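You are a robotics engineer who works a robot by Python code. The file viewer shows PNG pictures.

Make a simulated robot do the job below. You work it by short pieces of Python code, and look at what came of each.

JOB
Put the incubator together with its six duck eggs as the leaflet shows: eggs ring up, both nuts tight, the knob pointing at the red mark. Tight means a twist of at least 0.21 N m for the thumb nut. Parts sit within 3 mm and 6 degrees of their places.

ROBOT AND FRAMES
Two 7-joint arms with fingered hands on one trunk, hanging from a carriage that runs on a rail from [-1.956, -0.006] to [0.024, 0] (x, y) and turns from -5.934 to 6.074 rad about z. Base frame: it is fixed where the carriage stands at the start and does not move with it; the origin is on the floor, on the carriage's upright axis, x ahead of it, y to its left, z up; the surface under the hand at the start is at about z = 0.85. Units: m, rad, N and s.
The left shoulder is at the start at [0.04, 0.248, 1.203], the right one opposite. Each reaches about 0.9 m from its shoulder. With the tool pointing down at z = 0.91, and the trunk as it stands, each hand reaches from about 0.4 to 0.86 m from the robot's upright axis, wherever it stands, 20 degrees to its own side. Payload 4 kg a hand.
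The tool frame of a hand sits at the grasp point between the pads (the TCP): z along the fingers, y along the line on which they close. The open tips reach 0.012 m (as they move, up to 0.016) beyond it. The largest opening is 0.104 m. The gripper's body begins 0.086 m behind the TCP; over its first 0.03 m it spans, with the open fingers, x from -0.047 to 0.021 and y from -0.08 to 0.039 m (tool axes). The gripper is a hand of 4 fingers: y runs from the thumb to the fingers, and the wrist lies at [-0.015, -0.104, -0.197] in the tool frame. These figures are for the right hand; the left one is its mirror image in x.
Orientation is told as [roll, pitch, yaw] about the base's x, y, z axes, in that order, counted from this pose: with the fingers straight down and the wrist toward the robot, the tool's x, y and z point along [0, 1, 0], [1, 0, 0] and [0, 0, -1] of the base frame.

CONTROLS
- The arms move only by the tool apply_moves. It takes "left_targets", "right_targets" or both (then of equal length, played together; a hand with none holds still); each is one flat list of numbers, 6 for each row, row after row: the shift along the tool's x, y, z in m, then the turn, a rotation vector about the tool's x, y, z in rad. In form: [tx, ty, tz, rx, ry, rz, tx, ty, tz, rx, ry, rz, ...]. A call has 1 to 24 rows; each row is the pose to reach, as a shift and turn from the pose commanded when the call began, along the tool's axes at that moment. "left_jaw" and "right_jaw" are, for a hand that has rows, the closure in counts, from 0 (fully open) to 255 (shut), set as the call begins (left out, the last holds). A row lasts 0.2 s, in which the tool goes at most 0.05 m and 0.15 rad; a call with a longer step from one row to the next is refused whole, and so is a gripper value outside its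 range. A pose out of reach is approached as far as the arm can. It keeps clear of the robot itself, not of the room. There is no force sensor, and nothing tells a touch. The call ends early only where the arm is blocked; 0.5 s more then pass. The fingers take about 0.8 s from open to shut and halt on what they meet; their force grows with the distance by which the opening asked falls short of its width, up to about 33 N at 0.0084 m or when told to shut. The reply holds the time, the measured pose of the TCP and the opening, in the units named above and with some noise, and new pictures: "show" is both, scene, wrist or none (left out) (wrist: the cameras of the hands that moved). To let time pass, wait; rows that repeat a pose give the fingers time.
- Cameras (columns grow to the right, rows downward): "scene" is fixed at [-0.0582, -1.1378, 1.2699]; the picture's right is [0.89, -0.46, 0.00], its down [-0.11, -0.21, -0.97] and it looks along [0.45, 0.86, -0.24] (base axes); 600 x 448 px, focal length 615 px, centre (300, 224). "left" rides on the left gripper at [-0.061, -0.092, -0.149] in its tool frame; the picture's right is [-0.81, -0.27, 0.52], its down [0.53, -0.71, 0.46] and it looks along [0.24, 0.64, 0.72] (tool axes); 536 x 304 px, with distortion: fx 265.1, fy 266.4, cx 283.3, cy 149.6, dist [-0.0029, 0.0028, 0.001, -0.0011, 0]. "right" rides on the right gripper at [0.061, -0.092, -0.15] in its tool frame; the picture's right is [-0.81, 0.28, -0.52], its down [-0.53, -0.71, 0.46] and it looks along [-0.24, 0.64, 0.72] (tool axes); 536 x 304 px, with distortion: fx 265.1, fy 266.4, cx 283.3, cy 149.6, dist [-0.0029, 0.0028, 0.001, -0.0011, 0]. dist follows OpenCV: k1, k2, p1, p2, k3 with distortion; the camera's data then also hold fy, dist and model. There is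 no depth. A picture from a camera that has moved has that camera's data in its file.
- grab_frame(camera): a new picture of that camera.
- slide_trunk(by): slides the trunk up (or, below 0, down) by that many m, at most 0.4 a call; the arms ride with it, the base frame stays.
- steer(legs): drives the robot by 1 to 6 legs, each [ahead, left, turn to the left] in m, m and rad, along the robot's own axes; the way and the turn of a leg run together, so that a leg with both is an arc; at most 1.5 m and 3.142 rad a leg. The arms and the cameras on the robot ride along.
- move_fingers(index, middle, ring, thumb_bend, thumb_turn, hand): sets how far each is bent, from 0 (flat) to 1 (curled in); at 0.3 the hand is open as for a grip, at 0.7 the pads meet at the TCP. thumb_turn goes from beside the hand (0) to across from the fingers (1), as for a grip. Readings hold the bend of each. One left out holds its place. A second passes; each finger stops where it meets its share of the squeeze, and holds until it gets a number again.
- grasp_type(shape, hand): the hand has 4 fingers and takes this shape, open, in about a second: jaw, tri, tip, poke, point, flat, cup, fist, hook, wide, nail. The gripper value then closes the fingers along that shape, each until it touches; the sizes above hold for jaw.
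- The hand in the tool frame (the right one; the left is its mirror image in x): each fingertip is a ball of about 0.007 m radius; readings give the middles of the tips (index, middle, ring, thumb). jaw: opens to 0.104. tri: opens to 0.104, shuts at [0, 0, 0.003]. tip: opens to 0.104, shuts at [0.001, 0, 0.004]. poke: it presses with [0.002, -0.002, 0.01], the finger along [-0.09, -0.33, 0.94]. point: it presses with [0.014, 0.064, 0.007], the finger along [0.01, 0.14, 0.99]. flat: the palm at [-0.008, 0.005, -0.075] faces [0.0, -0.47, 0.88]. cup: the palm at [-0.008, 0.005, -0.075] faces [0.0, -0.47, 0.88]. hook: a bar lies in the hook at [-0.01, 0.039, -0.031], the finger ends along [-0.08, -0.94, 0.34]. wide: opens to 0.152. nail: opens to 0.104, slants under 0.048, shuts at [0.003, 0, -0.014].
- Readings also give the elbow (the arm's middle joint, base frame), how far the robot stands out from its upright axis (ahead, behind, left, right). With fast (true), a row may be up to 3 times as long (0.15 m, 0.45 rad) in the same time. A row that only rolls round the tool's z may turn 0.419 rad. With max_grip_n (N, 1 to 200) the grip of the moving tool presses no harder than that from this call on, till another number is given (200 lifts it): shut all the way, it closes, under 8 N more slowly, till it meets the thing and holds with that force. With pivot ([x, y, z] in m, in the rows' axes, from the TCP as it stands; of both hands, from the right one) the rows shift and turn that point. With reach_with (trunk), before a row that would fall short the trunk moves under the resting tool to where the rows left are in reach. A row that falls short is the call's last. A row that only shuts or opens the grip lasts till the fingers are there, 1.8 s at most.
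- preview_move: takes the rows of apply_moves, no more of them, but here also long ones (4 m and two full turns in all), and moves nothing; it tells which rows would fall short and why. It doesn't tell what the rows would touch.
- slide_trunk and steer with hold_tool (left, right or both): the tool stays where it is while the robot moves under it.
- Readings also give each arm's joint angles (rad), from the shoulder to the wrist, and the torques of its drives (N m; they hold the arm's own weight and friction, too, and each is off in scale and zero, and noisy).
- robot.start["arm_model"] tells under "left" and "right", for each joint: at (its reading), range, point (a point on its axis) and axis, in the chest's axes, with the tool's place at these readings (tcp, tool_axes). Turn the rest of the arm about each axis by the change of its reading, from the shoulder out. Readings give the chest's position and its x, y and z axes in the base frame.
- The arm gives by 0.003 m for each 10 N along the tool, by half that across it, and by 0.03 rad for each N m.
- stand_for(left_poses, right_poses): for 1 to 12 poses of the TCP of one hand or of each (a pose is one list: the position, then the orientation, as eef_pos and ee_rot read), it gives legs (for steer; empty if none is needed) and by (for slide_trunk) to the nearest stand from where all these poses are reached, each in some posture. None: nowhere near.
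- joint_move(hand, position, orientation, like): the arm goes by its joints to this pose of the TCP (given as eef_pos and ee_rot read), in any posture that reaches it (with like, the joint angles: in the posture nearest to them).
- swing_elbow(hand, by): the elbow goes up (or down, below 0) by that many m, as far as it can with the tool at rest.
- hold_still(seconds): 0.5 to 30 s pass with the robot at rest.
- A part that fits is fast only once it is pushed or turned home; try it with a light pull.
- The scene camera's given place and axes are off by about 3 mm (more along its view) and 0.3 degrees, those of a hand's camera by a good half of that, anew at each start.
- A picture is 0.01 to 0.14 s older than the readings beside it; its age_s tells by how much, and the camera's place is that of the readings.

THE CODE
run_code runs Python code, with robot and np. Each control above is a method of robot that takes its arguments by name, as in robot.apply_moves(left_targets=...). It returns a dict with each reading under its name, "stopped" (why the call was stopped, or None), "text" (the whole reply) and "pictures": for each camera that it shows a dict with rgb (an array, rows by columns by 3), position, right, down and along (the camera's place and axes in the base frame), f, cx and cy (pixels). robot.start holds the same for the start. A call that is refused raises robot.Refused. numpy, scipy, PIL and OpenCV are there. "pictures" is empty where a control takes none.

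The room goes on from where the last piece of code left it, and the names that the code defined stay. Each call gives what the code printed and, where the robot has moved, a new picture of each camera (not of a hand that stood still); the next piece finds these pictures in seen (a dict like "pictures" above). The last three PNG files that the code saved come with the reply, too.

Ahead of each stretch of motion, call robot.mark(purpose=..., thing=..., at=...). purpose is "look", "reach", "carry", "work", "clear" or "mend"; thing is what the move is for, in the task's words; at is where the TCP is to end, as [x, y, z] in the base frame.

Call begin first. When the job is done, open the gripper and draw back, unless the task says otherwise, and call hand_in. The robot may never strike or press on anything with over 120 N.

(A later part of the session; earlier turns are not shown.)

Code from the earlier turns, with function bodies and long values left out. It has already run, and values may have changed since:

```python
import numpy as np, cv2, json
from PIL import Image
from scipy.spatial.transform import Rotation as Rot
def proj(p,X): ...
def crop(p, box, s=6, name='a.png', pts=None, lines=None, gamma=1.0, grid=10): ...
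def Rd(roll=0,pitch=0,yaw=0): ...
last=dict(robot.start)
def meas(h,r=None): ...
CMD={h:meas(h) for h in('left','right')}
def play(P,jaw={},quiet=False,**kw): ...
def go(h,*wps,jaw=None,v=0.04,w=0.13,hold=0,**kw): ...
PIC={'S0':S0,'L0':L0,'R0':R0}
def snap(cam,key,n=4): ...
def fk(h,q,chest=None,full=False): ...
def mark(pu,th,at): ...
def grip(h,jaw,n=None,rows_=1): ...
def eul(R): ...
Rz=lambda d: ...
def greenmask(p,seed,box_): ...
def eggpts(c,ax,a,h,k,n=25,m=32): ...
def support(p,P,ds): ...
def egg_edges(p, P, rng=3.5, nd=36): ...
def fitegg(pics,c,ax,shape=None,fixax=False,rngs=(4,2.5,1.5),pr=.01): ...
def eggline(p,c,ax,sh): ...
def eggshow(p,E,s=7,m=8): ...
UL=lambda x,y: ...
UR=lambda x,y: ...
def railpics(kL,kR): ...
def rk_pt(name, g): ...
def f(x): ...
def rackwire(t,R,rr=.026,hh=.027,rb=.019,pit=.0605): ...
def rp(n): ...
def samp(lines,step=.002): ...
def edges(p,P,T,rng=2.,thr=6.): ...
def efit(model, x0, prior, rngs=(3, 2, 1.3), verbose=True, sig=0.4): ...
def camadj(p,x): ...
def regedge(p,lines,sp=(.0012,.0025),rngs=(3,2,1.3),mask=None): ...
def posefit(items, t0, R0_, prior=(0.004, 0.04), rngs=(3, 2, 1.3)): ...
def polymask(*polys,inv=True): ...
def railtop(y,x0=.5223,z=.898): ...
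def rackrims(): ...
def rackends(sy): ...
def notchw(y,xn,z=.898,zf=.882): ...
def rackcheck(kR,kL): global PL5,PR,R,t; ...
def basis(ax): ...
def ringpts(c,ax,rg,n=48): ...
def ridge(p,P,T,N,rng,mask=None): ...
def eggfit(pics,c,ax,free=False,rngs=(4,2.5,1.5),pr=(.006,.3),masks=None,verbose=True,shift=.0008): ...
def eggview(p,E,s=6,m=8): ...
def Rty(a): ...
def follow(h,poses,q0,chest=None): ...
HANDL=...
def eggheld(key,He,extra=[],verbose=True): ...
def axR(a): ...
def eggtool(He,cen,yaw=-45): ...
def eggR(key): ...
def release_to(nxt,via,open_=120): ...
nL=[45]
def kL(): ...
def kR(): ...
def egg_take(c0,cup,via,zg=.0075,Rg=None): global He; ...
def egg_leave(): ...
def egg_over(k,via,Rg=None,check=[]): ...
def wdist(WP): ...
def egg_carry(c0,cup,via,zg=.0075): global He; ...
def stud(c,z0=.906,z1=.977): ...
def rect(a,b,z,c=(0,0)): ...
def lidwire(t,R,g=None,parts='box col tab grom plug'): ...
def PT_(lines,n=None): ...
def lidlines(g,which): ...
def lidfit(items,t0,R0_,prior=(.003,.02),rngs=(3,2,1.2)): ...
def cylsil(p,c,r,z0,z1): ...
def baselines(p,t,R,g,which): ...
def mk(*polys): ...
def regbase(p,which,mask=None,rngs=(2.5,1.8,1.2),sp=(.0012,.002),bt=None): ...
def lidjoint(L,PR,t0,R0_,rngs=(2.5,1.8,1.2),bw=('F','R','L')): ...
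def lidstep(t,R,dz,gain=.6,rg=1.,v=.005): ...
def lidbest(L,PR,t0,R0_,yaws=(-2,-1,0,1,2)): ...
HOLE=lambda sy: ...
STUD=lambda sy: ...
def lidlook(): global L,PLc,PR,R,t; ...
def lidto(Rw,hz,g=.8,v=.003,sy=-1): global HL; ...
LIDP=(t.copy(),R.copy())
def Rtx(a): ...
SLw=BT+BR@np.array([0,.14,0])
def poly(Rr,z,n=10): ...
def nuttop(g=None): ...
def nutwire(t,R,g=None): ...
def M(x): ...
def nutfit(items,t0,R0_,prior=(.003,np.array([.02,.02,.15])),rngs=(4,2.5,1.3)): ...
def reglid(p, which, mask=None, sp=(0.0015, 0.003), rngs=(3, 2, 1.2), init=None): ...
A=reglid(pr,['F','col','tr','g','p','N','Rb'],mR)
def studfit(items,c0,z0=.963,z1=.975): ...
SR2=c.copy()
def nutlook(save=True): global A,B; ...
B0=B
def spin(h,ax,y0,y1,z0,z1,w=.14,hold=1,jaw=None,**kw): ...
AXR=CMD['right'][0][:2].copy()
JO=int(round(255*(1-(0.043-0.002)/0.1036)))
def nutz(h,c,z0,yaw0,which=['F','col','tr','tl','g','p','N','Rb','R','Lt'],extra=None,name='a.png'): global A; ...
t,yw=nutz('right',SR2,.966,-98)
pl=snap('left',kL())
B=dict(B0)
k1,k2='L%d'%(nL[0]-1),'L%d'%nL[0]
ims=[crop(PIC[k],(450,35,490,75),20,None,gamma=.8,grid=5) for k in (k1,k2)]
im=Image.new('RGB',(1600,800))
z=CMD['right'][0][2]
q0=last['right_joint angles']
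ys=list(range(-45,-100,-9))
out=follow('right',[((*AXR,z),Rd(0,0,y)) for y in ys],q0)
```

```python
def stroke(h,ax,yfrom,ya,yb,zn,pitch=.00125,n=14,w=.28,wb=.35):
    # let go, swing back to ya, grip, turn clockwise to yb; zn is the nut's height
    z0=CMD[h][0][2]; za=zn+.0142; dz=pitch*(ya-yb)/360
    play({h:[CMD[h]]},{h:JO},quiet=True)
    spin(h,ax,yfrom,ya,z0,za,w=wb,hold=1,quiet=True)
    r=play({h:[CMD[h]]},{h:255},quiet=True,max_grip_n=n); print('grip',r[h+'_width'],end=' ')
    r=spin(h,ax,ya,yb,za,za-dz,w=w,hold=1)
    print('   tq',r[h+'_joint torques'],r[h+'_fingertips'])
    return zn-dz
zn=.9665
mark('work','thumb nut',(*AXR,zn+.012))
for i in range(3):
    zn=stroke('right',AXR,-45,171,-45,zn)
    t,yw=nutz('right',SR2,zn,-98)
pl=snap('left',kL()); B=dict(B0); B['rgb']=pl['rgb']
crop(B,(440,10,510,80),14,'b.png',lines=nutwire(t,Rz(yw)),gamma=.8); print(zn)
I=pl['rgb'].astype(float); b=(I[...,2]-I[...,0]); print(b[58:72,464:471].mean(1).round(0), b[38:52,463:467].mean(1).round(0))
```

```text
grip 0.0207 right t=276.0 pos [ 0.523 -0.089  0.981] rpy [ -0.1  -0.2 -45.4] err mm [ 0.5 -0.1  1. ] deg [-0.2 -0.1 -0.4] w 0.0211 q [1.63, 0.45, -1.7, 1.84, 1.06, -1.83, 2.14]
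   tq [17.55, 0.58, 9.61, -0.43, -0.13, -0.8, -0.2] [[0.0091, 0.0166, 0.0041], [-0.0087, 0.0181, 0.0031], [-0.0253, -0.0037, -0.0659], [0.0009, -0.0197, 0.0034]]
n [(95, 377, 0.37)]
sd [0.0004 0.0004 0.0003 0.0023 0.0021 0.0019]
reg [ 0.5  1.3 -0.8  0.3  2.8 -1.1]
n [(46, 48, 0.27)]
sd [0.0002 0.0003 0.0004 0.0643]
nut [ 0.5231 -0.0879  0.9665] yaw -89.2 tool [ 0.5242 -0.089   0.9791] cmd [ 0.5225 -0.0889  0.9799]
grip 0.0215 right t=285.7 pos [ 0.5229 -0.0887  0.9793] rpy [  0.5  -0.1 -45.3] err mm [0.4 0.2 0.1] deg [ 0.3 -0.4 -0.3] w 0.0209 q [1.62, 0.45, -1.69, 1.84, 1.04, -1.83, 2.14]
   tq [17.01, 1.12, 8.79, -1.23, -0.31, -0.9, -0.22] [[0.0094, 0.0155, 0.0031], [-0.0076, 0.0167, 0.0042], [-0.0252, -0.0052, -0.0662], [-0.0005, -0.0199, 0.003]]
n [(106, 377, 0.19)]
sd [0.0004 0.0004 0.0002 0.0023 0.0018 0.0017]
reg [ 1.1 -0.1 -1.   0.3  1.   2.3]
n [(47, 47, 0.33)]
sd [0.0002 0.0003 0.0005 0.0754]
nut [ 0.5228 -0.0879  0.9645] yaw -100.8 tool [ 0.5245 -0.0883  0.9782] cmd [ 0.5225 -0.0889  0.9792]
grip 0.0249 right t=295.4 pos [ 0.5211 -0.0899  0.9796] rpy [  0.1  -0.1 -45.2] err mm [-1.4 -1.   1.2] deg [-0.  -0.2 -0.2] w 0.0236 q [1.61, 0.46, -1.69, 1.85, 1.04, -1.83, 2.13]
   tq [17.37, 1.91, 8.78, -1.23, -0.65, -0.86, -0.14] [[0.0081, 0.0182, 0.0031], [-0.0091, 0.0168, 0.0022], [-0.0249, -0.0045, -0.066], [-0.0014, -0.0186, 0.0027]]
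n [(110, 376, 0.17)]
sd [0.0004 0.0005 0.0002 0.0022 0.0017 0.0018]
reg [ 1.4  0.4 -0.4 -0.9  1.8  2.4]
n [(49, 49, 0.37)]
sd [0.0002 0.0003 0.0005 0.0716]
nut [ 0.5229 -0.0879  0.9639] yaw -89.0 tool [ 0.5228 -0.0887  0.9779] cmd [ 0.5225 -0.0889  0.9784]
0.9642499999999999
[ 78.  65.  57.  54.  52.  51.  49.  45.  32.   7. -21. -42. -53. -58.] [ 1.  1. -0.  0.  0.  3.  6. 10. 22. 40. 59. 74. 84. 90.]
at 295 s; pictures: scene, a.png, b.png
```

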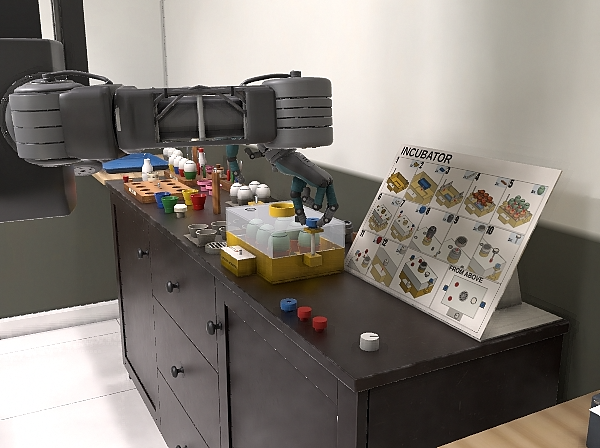

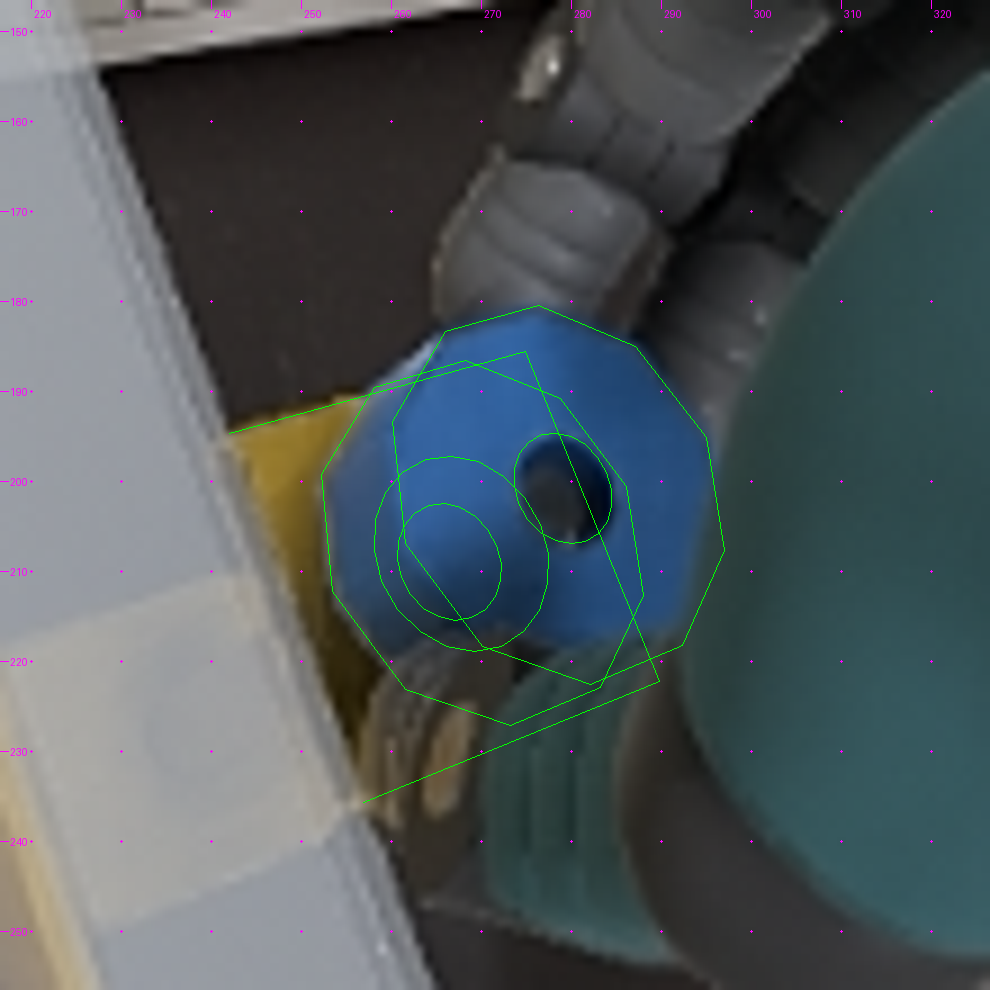

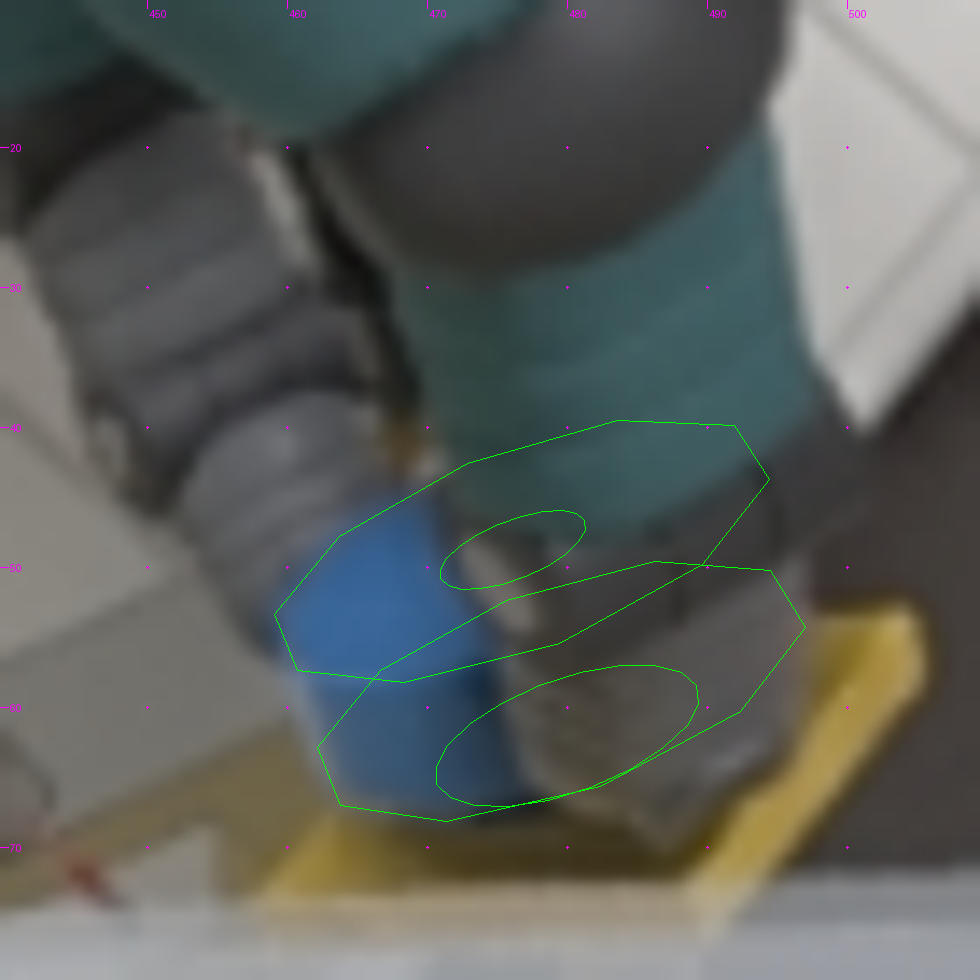

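```python
r=robot.grab_frame(camera='right'); print([k for k in r])
r=robot.preview_move(right_targets=[0]*6); print([k for k in r])
def tqs(h,n=12):
    T=[];E=[]
    for i in range(n):
        r=robot.grab_frame(camera=h)
        if h+'_joint torques' not in r: return None
        T.append(r[h+'_joint torques']); E.append(np.degrees(Rot.from_matrix(meas(h,r)[1]@CMD[h][1].T).as_rotvec()))
    print('tq',np.mean(T,0).round(3),'sd',np.std(T,0).round(3),'rot err',np.mean(E,0).round(2)); return np.mean(T,0)
print(tqs('right'))
```

```text
['stopped', 'text', 'taken', 'pictures']
['stopped', 'text', 'every row is in reach', 'right fingertips at the last pose, as now bent (base frame)', 'pictures']
None
at 295 s; pictures: scene
```

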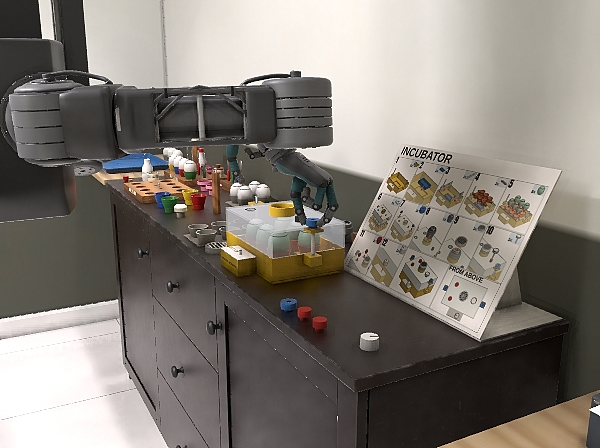

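```python
def leftedge():
    global B
    pl=snap('left',kL()); B=dict(B0); B['rgb']=pl['rgb']
    I=pl['rgb'].astype(float); b=(I[...,2]-I[...,0]); v=b[60:74,466:472].mean(1); i=np.argmax(v<0); print('lower edge row',round(60+i-1+v[i-1]/(v[i-1]-v[i]),2))
leftedge()
ims=[]
for i in range(3):
    zn=stroke('right',AXR,-45,171,-45,zn)
    t,yw=nutz('right',SR2,zn,-94); leftedge()
    ims.append(crop(A,(240,155,310,245),8,None,grid=0))
im=Image.new('RGB',(1680,720)); [im.paste(m,(560*i,0)) for i,m in enumerate(ims)]; im.save('a.png')
crop(B,(440,10,510,80),14,'b.png',lines=nutwire(t,Rz(yw)),gamma=.8); print(zn)
```

```text
lower edge row 67.62
grip 0.0223 right t=305.6 pos [ 0.5222 -0.0896  0.9771] rpy [ -0.1   0.1 -45. ] err mm [-0.3 -0.7 -0.6] deg [-0.   0.1  0. ] w 0.0203 q [1.62, 0.46, -1.69, 1.85, 1.04, -1.83, 2.13]
   tq [17.8, -0.12, 10.36, -0.06, -0.28, -0.03, -0.13] [[0.0094, 0.0161, 0.0037], [-0.0088, 0.015, 0.0043], [-0.0258, -0.0045, -0.0665], [0.001, -0.0201, 0.0026]]
n [(108, 377, 0.19)]
sd [0.0004 0.0004 0.0002 0.0022 0.0018 0.0018]
reg [ 0.7  0.4 -0.8 -0.9  0.6  3.5]
n [(50, 50, 0.29)]
sd [0.0002 0.0003 0.0005 0.0618]
nut [ 0.5228 -0.0879  0.9629] yaw -87.1 tool [ 0.523  -0.0896  0.9765] cmd [ 0.5225 -0.0889  0.9777]
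lower edge row 68.75
grip 0.0237 right t=315.5 pos [ 0.5245 -0.0878  0.9774] rpy [  0.   -0.3 -45.3] err mm [2.  1.1 0.5] deg [-0.2 -0.2 -0.3] w 0.0217 q [1.61, 0.45, -1.68, 1.84, 1.04, -1.84, 2.13]
   tq [16.94, 1.77, 8.66, -0.68, -0.5, -0.97, -0.13] [[0.009, 0.0148, 0.0037], [-0.0087, 0.0158, 0.0038], [-0.0255, -0.004, -0.0653], [-0.0011, -0.0202, 0.0035]]
n [(106, 377, 0.22)]
sd [0.0004 0.0005 0.0002 0.0023 0.0018 0.0019]
reg [ 0.7  0.1 -1.3 -0.5  1.1  3. ]
n [(48, 48, 0.3)]
sd [0.0002 0.0003 0.0005 0.0601]
nut [ 0.5227 -0.0879  0.9624] yaw -81.4 tool [ 0.5246 -0.0882  0.9767] cmd [ 0.5225 -0.0889  0.9769]
lower edge row 68.5
grip 0.0211 right t=325.6 pos [ 0.5219 -0.088   0.9765] rpy [  0.5  -0.3 -45. ] err mm [-0.6  0.9  0.3] deg [ 0.1 -0.6  0. ] w 0.0191 q [1.6, 0.46, -1.68, 1.85, 1.02, -1.84, 2.13]
   tq [17.92, 2.2, 9.3, -0.69, -0.24, -1.62, -0.04] [[0.0099, 0.0139, 0.0038], [-0.0089, 0.0172, 0.0035], [-0.0247, -0.0045, -0.0647], [-0.0043, -0.0187, 0.0019]]
n [(106, 376, 0.18)]
sd [0.0004 0.0004 0.0002 0.0022 0.0018 0.0017]
reg [-0.6  0.8 -1.1  0.7  2.   0.7]
n [(48, 48, 0.5)]
sd [0.0002 0.0003 0.0005 0.0681]
nut [ 0.523  -0.0879  0.9613] yaw -92.4 tool [ 0.5243 -0.0865  0.9758] cmd [ 0.5225 -0.0889  0.9762]
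lower edge row 68.18
0.9619999999999999
at 326 s; pictures: scene, right, a.png, b.png
```

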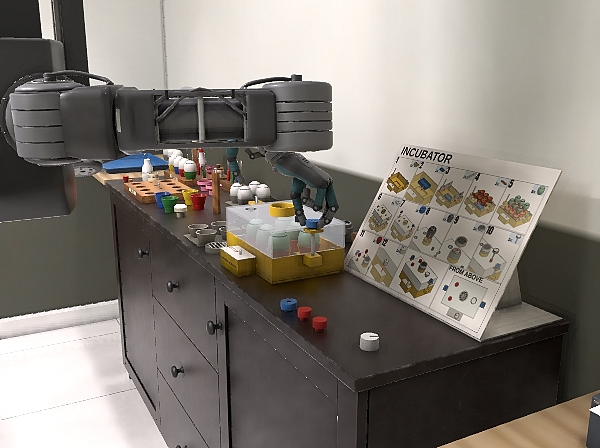

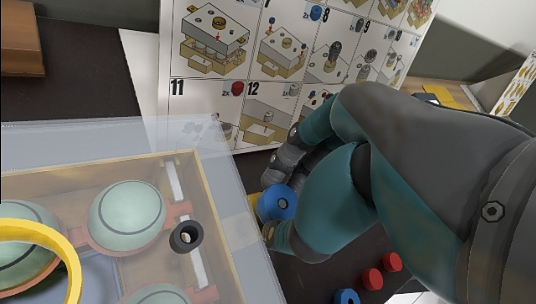

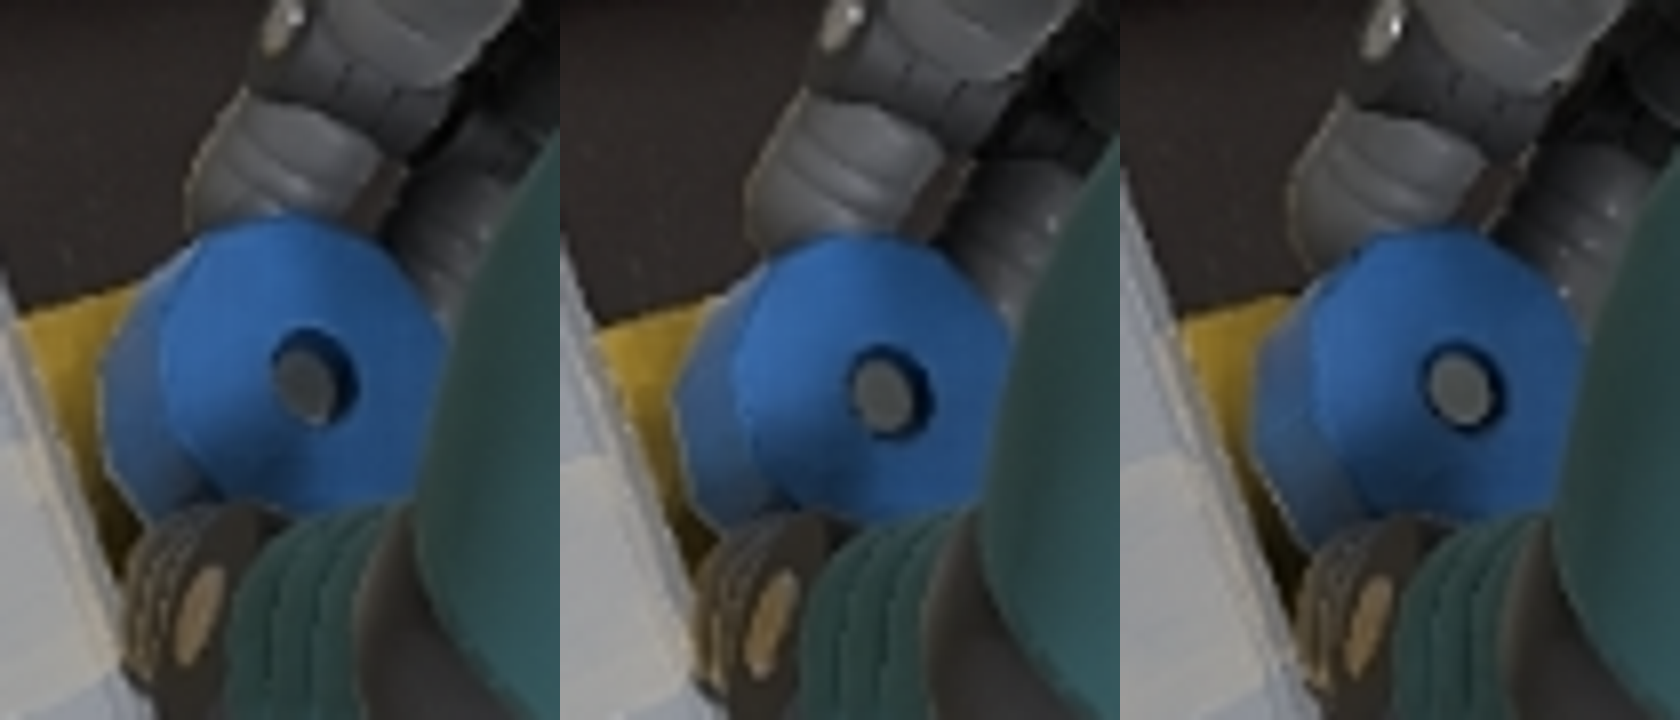

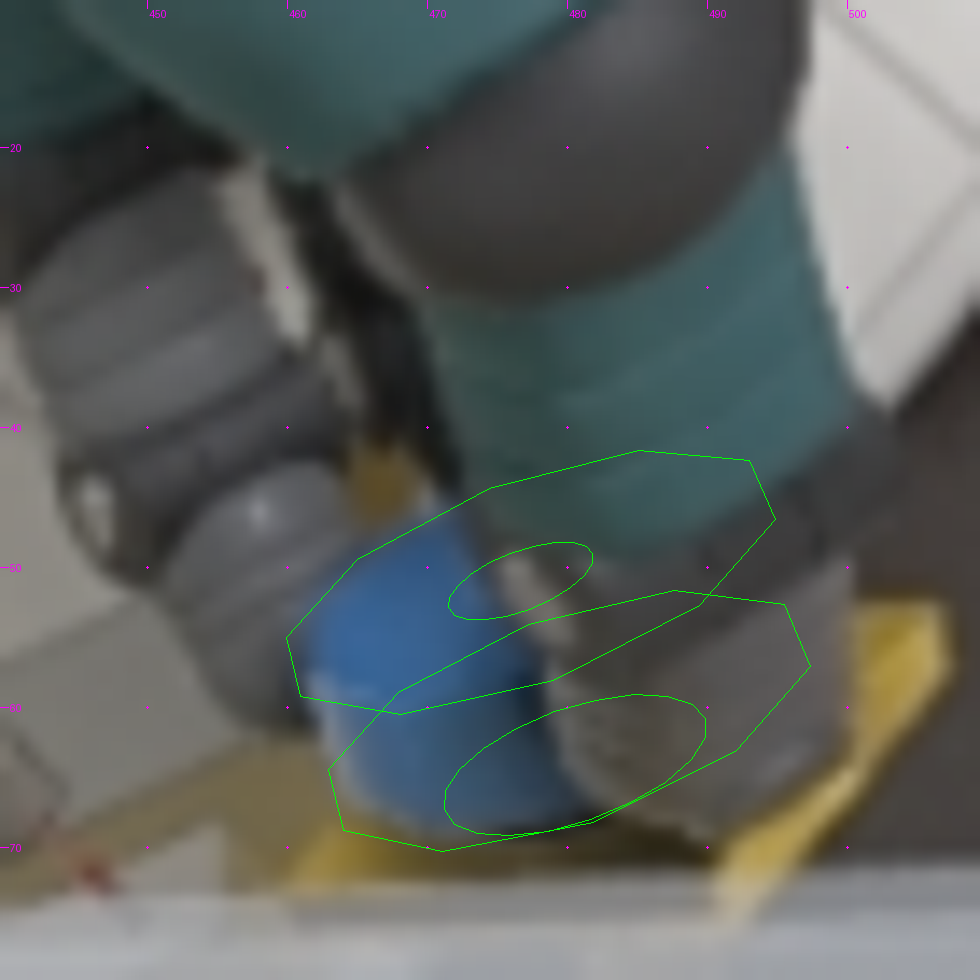

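```python
t1,R1=lidfit([(B,['R','col','g','p','F'],polymask(HANDL))],*LIDP,prior=(.003,np.array([.002,.002,.03])),rngs=(5,3,1.5))
print(t1,eul(R1),LIDP[0],eul(LIDP[1]))
print('stud R now',t1+R1@LIDP[1].T@(np.r_[SR2,.9]-LIDP[0]),'stud L',t1+R1@LIDP[1].T@(np.r_[SLw[:2],.9]-LIDP[0]))
crop(B,(270,0,536,304),4.5,'a.png',lines=lidwire(t1,R1),grid=50)
# history of the lid in the fixed left pictures
for k in range(nL[0]-5,nL[0]+1):
    P=dict(B0); P['rgb']=PIC['L%d'%k]['rgb']
    a,b=lidfit([(P,['R','col','g','p','F'],polymask(HANDL))],*LIDP,prior=(.003,np.array([.002,.002,.03])),rngs=(5,3,1.5)); print(k,a,eul(b))
```

```text
n [(226, 238, 0.17)]
sd [0.0004 0.0003 0.0003 0.0015 0.0015 0.0022]
[0.5229 0.0504 0.906 ] [ 0.2 -0.2 -0.2] [0.5229 0.052  0.9058] [-0.  -0.1  0. ]
stud R now [ 0.5226 -0.0895  0.8998] stud L [0.5227 0.1904 0.9007]
n [(225, 238, 0.15)]
sd [0.0003 0.0003 0.0003 0.0014 0.0015 0.0022]
92 [0.5231 0.0518 0.9057] [ 0.  -0.1  0.2]
n [(228, 238, 0.17)]
sd [0.0003 0.0003 0.0003 0.0014 0.0015 0.0022]
93 [0.5232 0.0515 0.9058] [ 0.  -0.2  0.2]
n [(229, 238, 0.18)]
sd [0.0003 0.0003 0.0003 0.0014 0.0015 0.0022]
94 [0.5231 0.0515 0.9058] [ 0.  -0.2  0.2]
n [(227, 238, 0.16)]
sd [0.0003 0.0003 0.0003 0.0014 0.0015 0.0022]
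95 [0.5229 0.052  0.9054] [ 0.  -0.1  0.2]
n [(227, 238, 0.15)]
sd [0.0004 0.0003 0.0003 0.0014 0.0015 0.0022]
96 [0.5227 0.0512 0.9054] [ 0.  -0.1  0.2]
n [(226, 238, 0.17)]
sd [0.0004 0.0003 0.0003 0.0015 0.0015 0.0022]
97 [0.5229 0.0504 0.906 ] [ 0.2 -0.2 -0.2]
at 326 s; pictures: a.png
```

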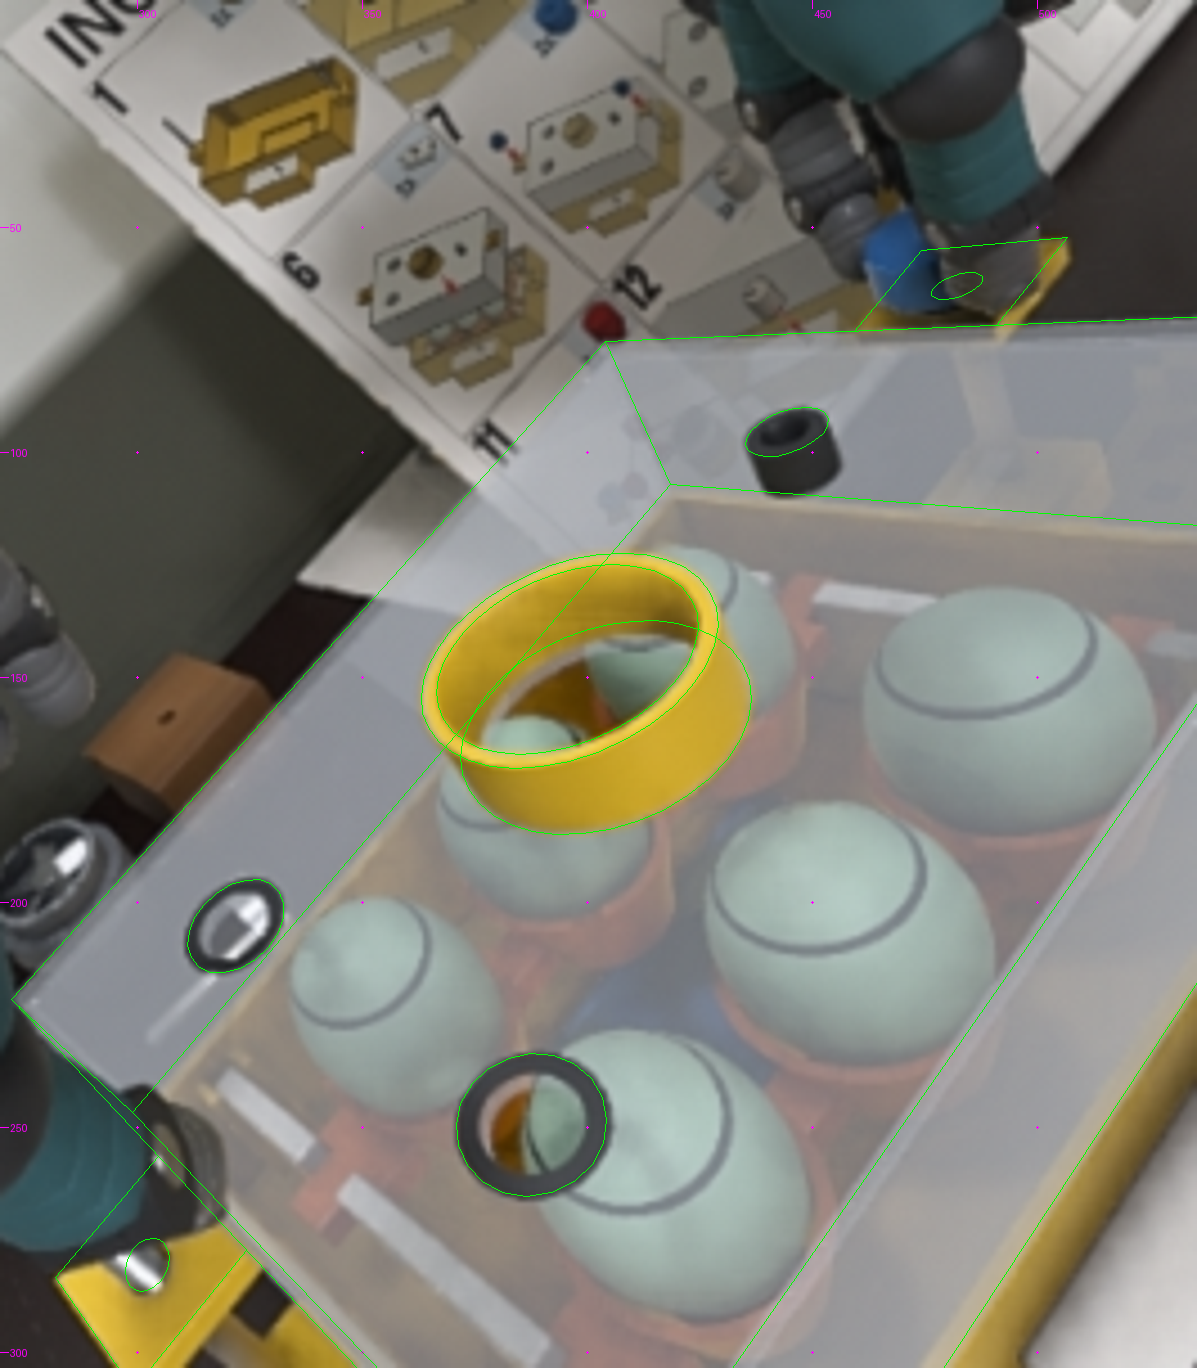

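```python
def twist(h,ta,tb,q):
    # wrench at the TCP from the change of the joint torques (ta: loaded, tb: free)
    T,Q,pts,axs=fk(h,q,full=True); J=np.array([np.r_[np.cross(a,T-p),a] for p,a in zip(pts,axs)])
    sg=np.array([.45,.45,.35,.35,.07,.07,.04]); pr=np.array([6,6,6,.08,.08,1.])
    M_=np.vstack([J/sg[:,None],np.diag(1/pr)]); b=np.r_[(np.array(ta)-np.array(tb))/sg,np.zeros(6)]
    w=np.linalg.lstsq(M_,b,rcond=None)[0]; sd=np.sqrt(np.diag(np.linalg.inv(M_.T@M_)))
    print('wrench by the hand',w.round(2),'sd',sd.round(2)); return w
ta=last['right_joint torques']; Ra=meas('right')[1]
r=play({'right':[CMD['right']]*2},{'right':JO})
print(ta,r['right_joint torques']); twist('right',ta,r['right_joint torques'],r['right_joint angles'])
LID0=LIDP; REF=None
def lidnow():
    global LIDP,SR2,SL2,B,REF
    pl=snap('left',kL()); B=dict(B0); B['rgb']=pl['rgb']
    f=lambda P,i:lidfit([(P,['R','col','g','p','F'],polymask(HANDL))],*i,prior=(.003,np.array([.001,.001,.03])),rngs=(5,3,1.5))
    if REF is None:
        P=dict(B0); P['rgb']=PIC['L86']['rgb']; REF=f(P,LID0)
    a,b=f(B,LIDP); dy=eul(b)[2]-eul(REF[1])[2]; dy=np.degrees(Rot.from_matrix(b@REF[1].T).as_rotvec()[2])
    LIDP=(LID0[0]+np.r_[(a-REF[0])[:2],0],Rz(dy)@LID0[1])
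    SR2=(LIDP[0]+Rz(dy)@(np.r_[.5231,-.0879,.9]-LID0[0]))[:2]; SL2=(LIDP[0]+Rz(dy)@(np.r_[SLw[:2],.9]-LID0[0]))[:2]
    print('lid',LIDP[0],round(dy,2),'studs',SR2,SL2)
lidnow()
t,yw=nutz('right',SR2,.9613,-92)
```

```text
right t=326.8 pos [ 0.5211 -0.0897  0.9764] rpy [  0.1  -0.1 -45.1] err mm [-1.4 -0.8  0.2] deg [-0.  -0.1 -0.1] w 0.0422 q [1.6, 0.46, -1.67, 1.85, 1.03, -1.84, 2.13]
[17.92, 2.2, 9.3, -0.69, -0.24, -1.62, -0.04] [16.81, 0.45, 9.7, -0.65, -0.68, -0.14, -0.08]
wrench by the hand [-4.12 -4.56  3.35 -0.    0.01 -0.29] sd [0.53 0.47 0.68 0.08 0.07 0.06]
n [(224, 238, 0.16)]
sd [0.0003 0.0002 0.0003 0.0009 0.0009 0.0021]
n [(227, 238, 0.2)]
sd [0.0003 0.0002 0.0003 0.0009 0.0009 0.0021]
lid [0.5234 0.0514 0.9058] -0.48 studs [ 0.5224 -0.0886] [0.5238 0.1914]
n [(109, 377, 0.2)]
sd [0.0004 0.0004 0.0002 0.0022 0.0018 0.0018]
reg [ 0.4  1.4 -0.2 -2.2  4.2  3. ]
n [(50, 50, 0.32)]
sd [0.0002 0.0003 0.0005 0.0663]
nut [ 0.5221 -0.0886  0.9618] yaw -94.3 tool [ 0.5219 -0.0892  0.9762] cmd [ 0.5225 -0.0889  0.9762]
at 327 s; pictures: scene, right, a.png
```

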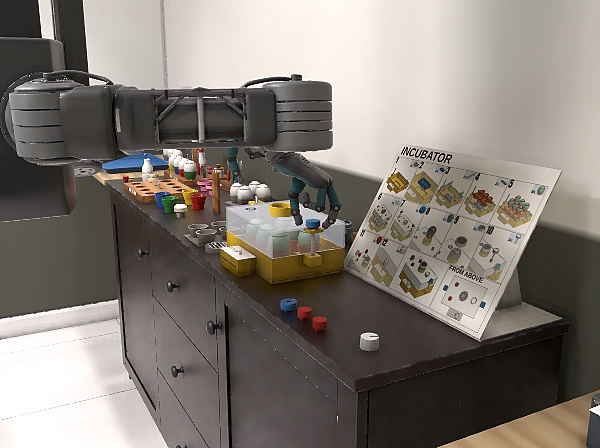

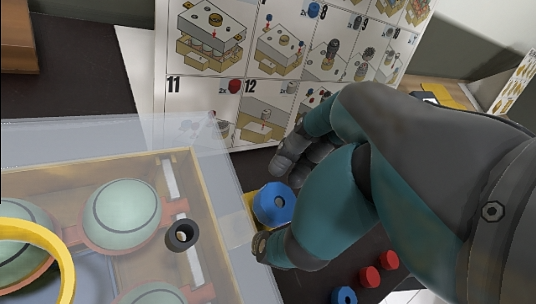

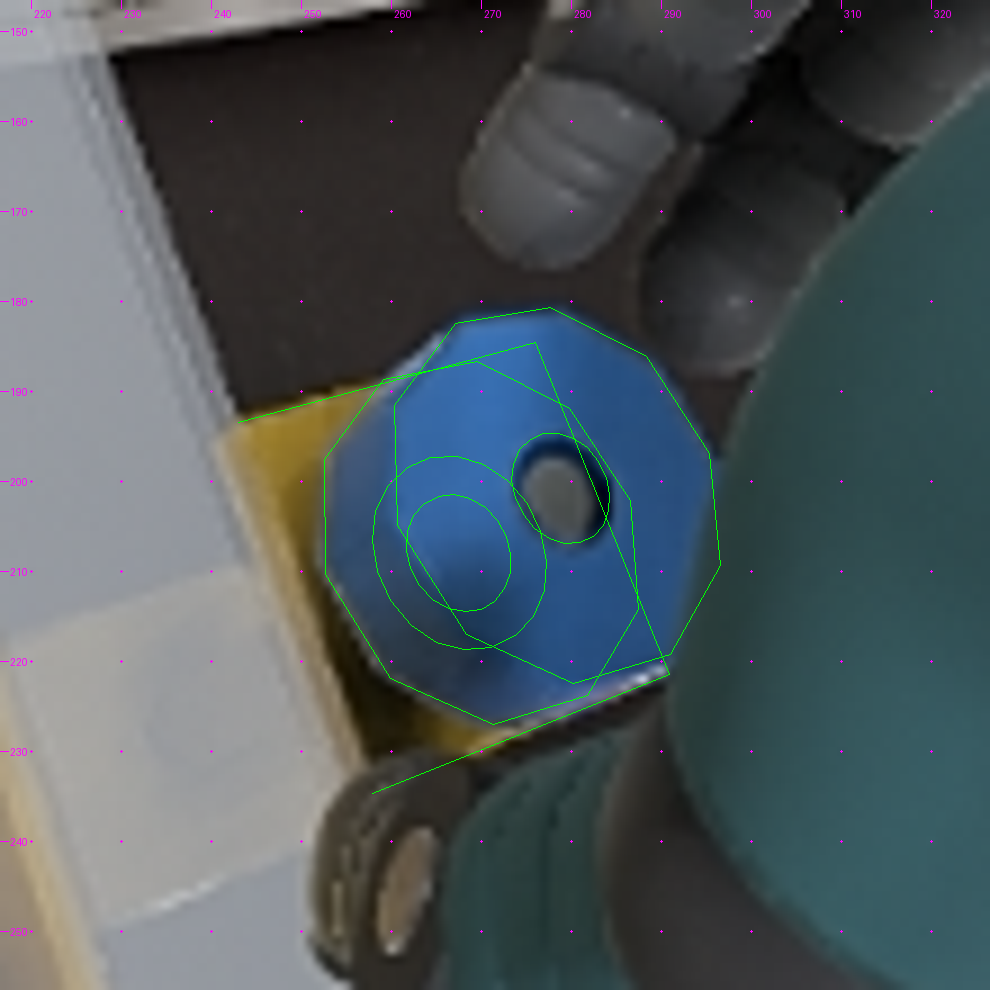

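```python
AXR=np.array([.5221,-.0896]); z=.9762
mark('work','thumb nut',(*AXR,z))
spin('right',AXR,-45,32,z,z,w=.3,hold=2,quiet=True); t_free=last['right_joint torques']
t,yw=nutz('right',SR2,.9613,-94)
r=grip('right',255,28); t_g=r['right_joint torques']; twist('right',t_g,t_free,r['right_joint angles'])
def wind(h,ax,y,z,sx,**kw):
    R=Rd(0,0,y); return go(h,(np.r_[ax,z]+R[:,0]*sx,R),w=.08,hold=2,**kw)
r=wind('right',AXR,12,z,.001); print(r['right_joint torques'],r['right_fingertips']); twist('right',r['right_joint torques'],t_free,r['right_joint angles'])
lidnow(); t,yw=nutz('right',SR2,.9613,yw-8)
crop(B,(440,10,510,80),14,'b.png',lines=nutwire(t,Rz(yw)),gamma=.8)
```

```text
n [(220, 347, 0.16)]
sd [0.0004 0.0004 0.0002 0.0017 0.0017 0.0013]
reg [-1.3  0.8 -1.  -3.   6.2  4. ]
n [(49, 49, 0.35)]
sd [0.0003 0.0002 0.0005 0.0772]
nut [ 0.5223 -0.0881  0.961 ] yaw -94.7 tool [ 0.5228 -0.0885  0.9754] cmd [ 0.5221 -0.0896  0.9762]
right t=330.2 pos [ 0.5212 -0.0888  0.9776] rpy [ 0.1 -0.2 32. ] err mm [-0.9  0.8  1.4] deg [ 0.1 -0.1 -0. ] w 0.0188 q [1.64, 0.84, -1.73, 2.02, 1.12, -0.95, 0.8]
tips [[0.0083, 0.0169, 0.0038], [-0.0096, 0.017, 0.004], [-0.0256, -0.0076, -0.0609], [0.0013, -0.0176, 0.0029]] [0.62, 0.63, 0.99, 0.61, 1.0]
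wrench by the hand [-0.79 -1.64  1.65  0.01  0.04  0.14] sd [0.62 0.55 0.76 0.08 0.08 0.06]
right t=332.0 pos [ 0.5217 -0.087   0.9767] rpy [-0.1  0.1 12.2] err mm [-0.2  1.6  0.5] deg [-0.1  0.   0.2] w 0.0175 q [1.63, 0.76, -1.71, 2.05, 0.96, -1.19, 1.23]
[16.53, 2.03, 10.14, -1.72, -0.8, -0.33, -0.14] [[0.0103, 0.0143, 0.0038], [-0.0116, 0.0161, 0.0042], [-0.0248, -0.004, -0.0663], [-0.0051, -0.0181, 0.0024]]
wrench by the hand [ 0.06 -3.85  1.4  -0.03  0.02 -0.05] sd [0.62 0.5  0.76 0.08 0.08 0.06]
n [(224, 238, 0.21)]
sd [0.0003 0.0002 0.0003 0.0009 0.0009 0.0021]
lid [0.5235 0.0509 0.9058] -0.53 studs [ 0.5224 -0.089 ] [0.5241 0.1909]
n [(203, 356, 0.23)]
sd [0.0004 0.0004 0.0002 0.0016 0.002  0.0013]
reg [-0.7 -0.3  0.  -2.4  4.6  3.9]
n [(47, 48, 0.4)]
sd [0.0003 0.0002 0.0005 0.0798]
nut [ 0.5225 -0.0887  0.961 ] yaw -100.0 tool [ 0.5226 -0.0875  0.9747] cmd [ 0.5219 -0.0886  0.9762]
at 332 s; pictures: scene, right, a.png, b.png
```

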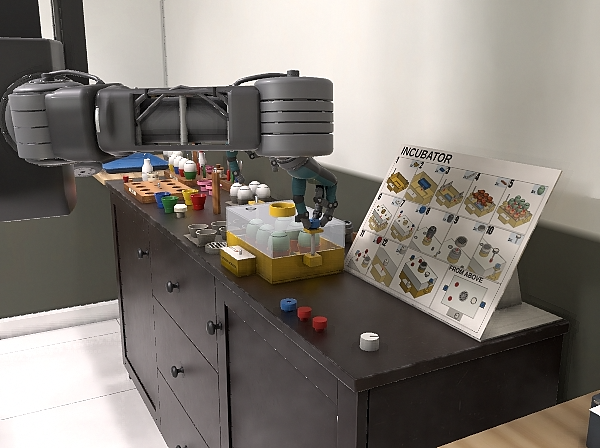

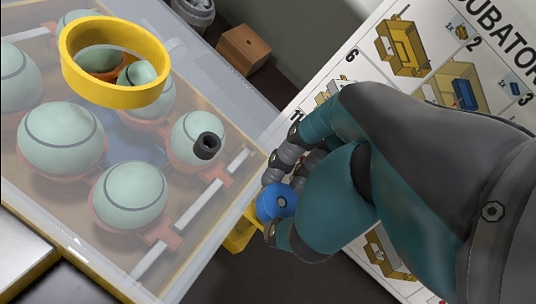

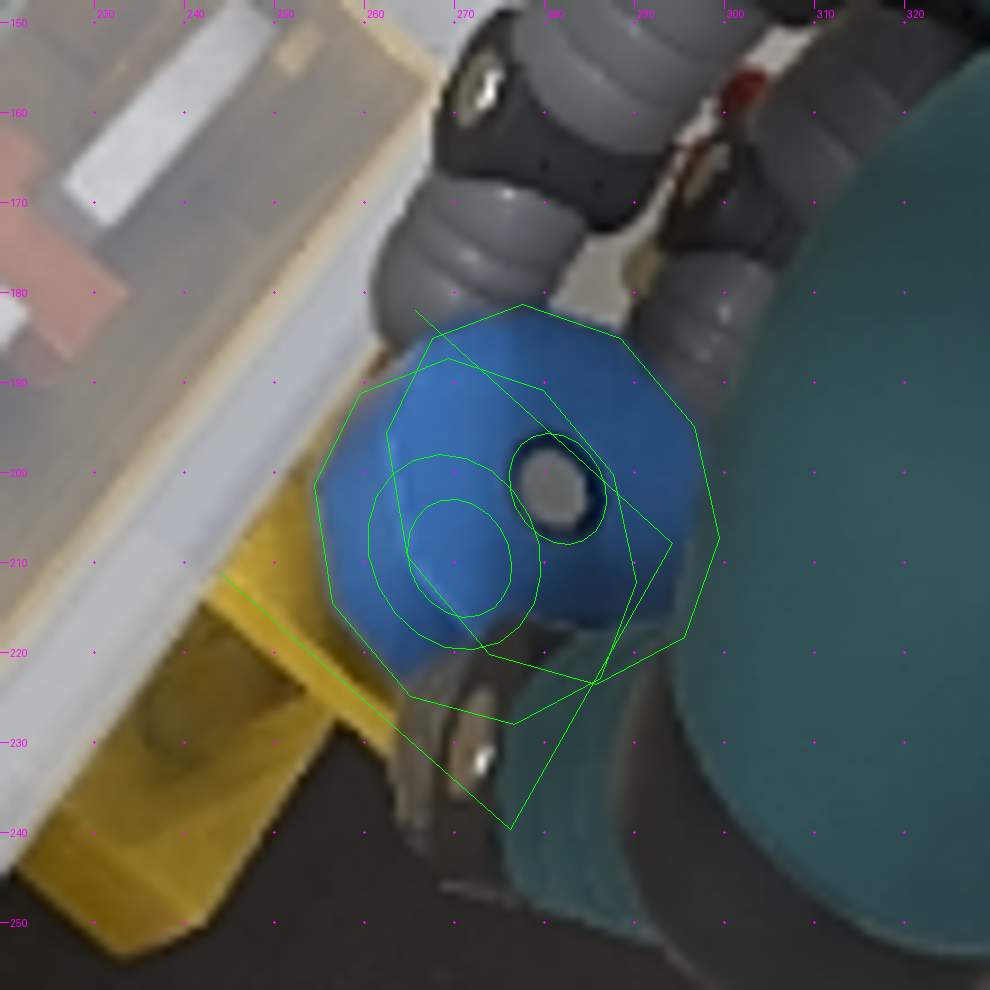

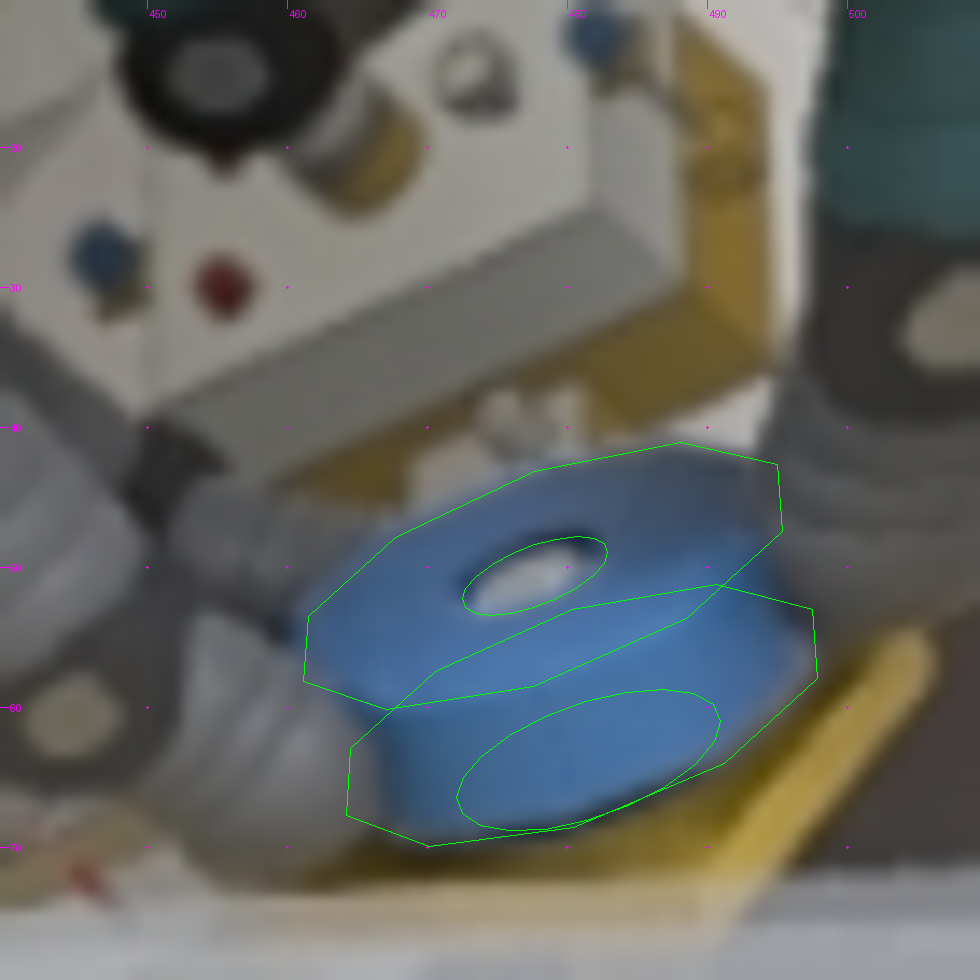

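```python
r=wind('right',AXR,-4,z,.0015); ta=r['right_joint torques']; print(ta,r['right_fingertips']); twist('right',ta,t_free,r['right_joint angles'])
lidnow(); t,yw=nutz('right',SR2,.9613,yw-4); A1=A
crop(B,(440,10,510,80),14,'b.png',lines=nutwire(t,Rz(yw)),gamma=.8)
```

```text
right t=333.5 pos [ 0.5226 -0.0869  0.9767] rpy [ 0.1 -0.1 -3.3] err mm [0.4 1.2 0.5] deg [ 0.1 -0.1  0.7] w 0.0176 q [1.63, 0.69, -1.72, 2.04, 0.91, -1.38, 1.51]
[16.66, 2.4, 9.02, -2.11, -1.01, -0.74, 0.1] [[0.0089, 0.0144, 0.0026], [-0.0097, 0.0163, 0.0039], [-0.0248, -0.004, -0.0663], [-0.0035, -0.0183, 0.0017]]
wrench by the hand [ 1.45 -4.41  0.15 -0.06 -0.03 -0.37] sd [0.61 0.47 0.74 0.08 0.08 0.06]
n [(221, 238, 0.21)]
sd [0.0003 0.0002 0.0003 0.0009 0.0009 0.0022]
lid [0.5236 0.0506 0.9058] -0.52 studs [ 0.5225 -0.0893] [0.5241 0.1906]
n [(174, 369, 0.23)]
sd [0.0004 0.0003 0.0003 0.0015 0.0019 0.0015]
reg [-0.8 -0.1 -0.5 -1.6  3.9  3.6]
n [(47, 47, 0.2)]
sd [0.0003 0.0002 0.0005 0.0729]
nut [ 0.5225 -0.0892  0.9606] yaw -102.9 tool [ 0.5228 -0.0871  0.9749] cmd [ 0.5222 -0.0881  0.9762]
at 334 s; pictures: scene, right, a.png, b.png
```

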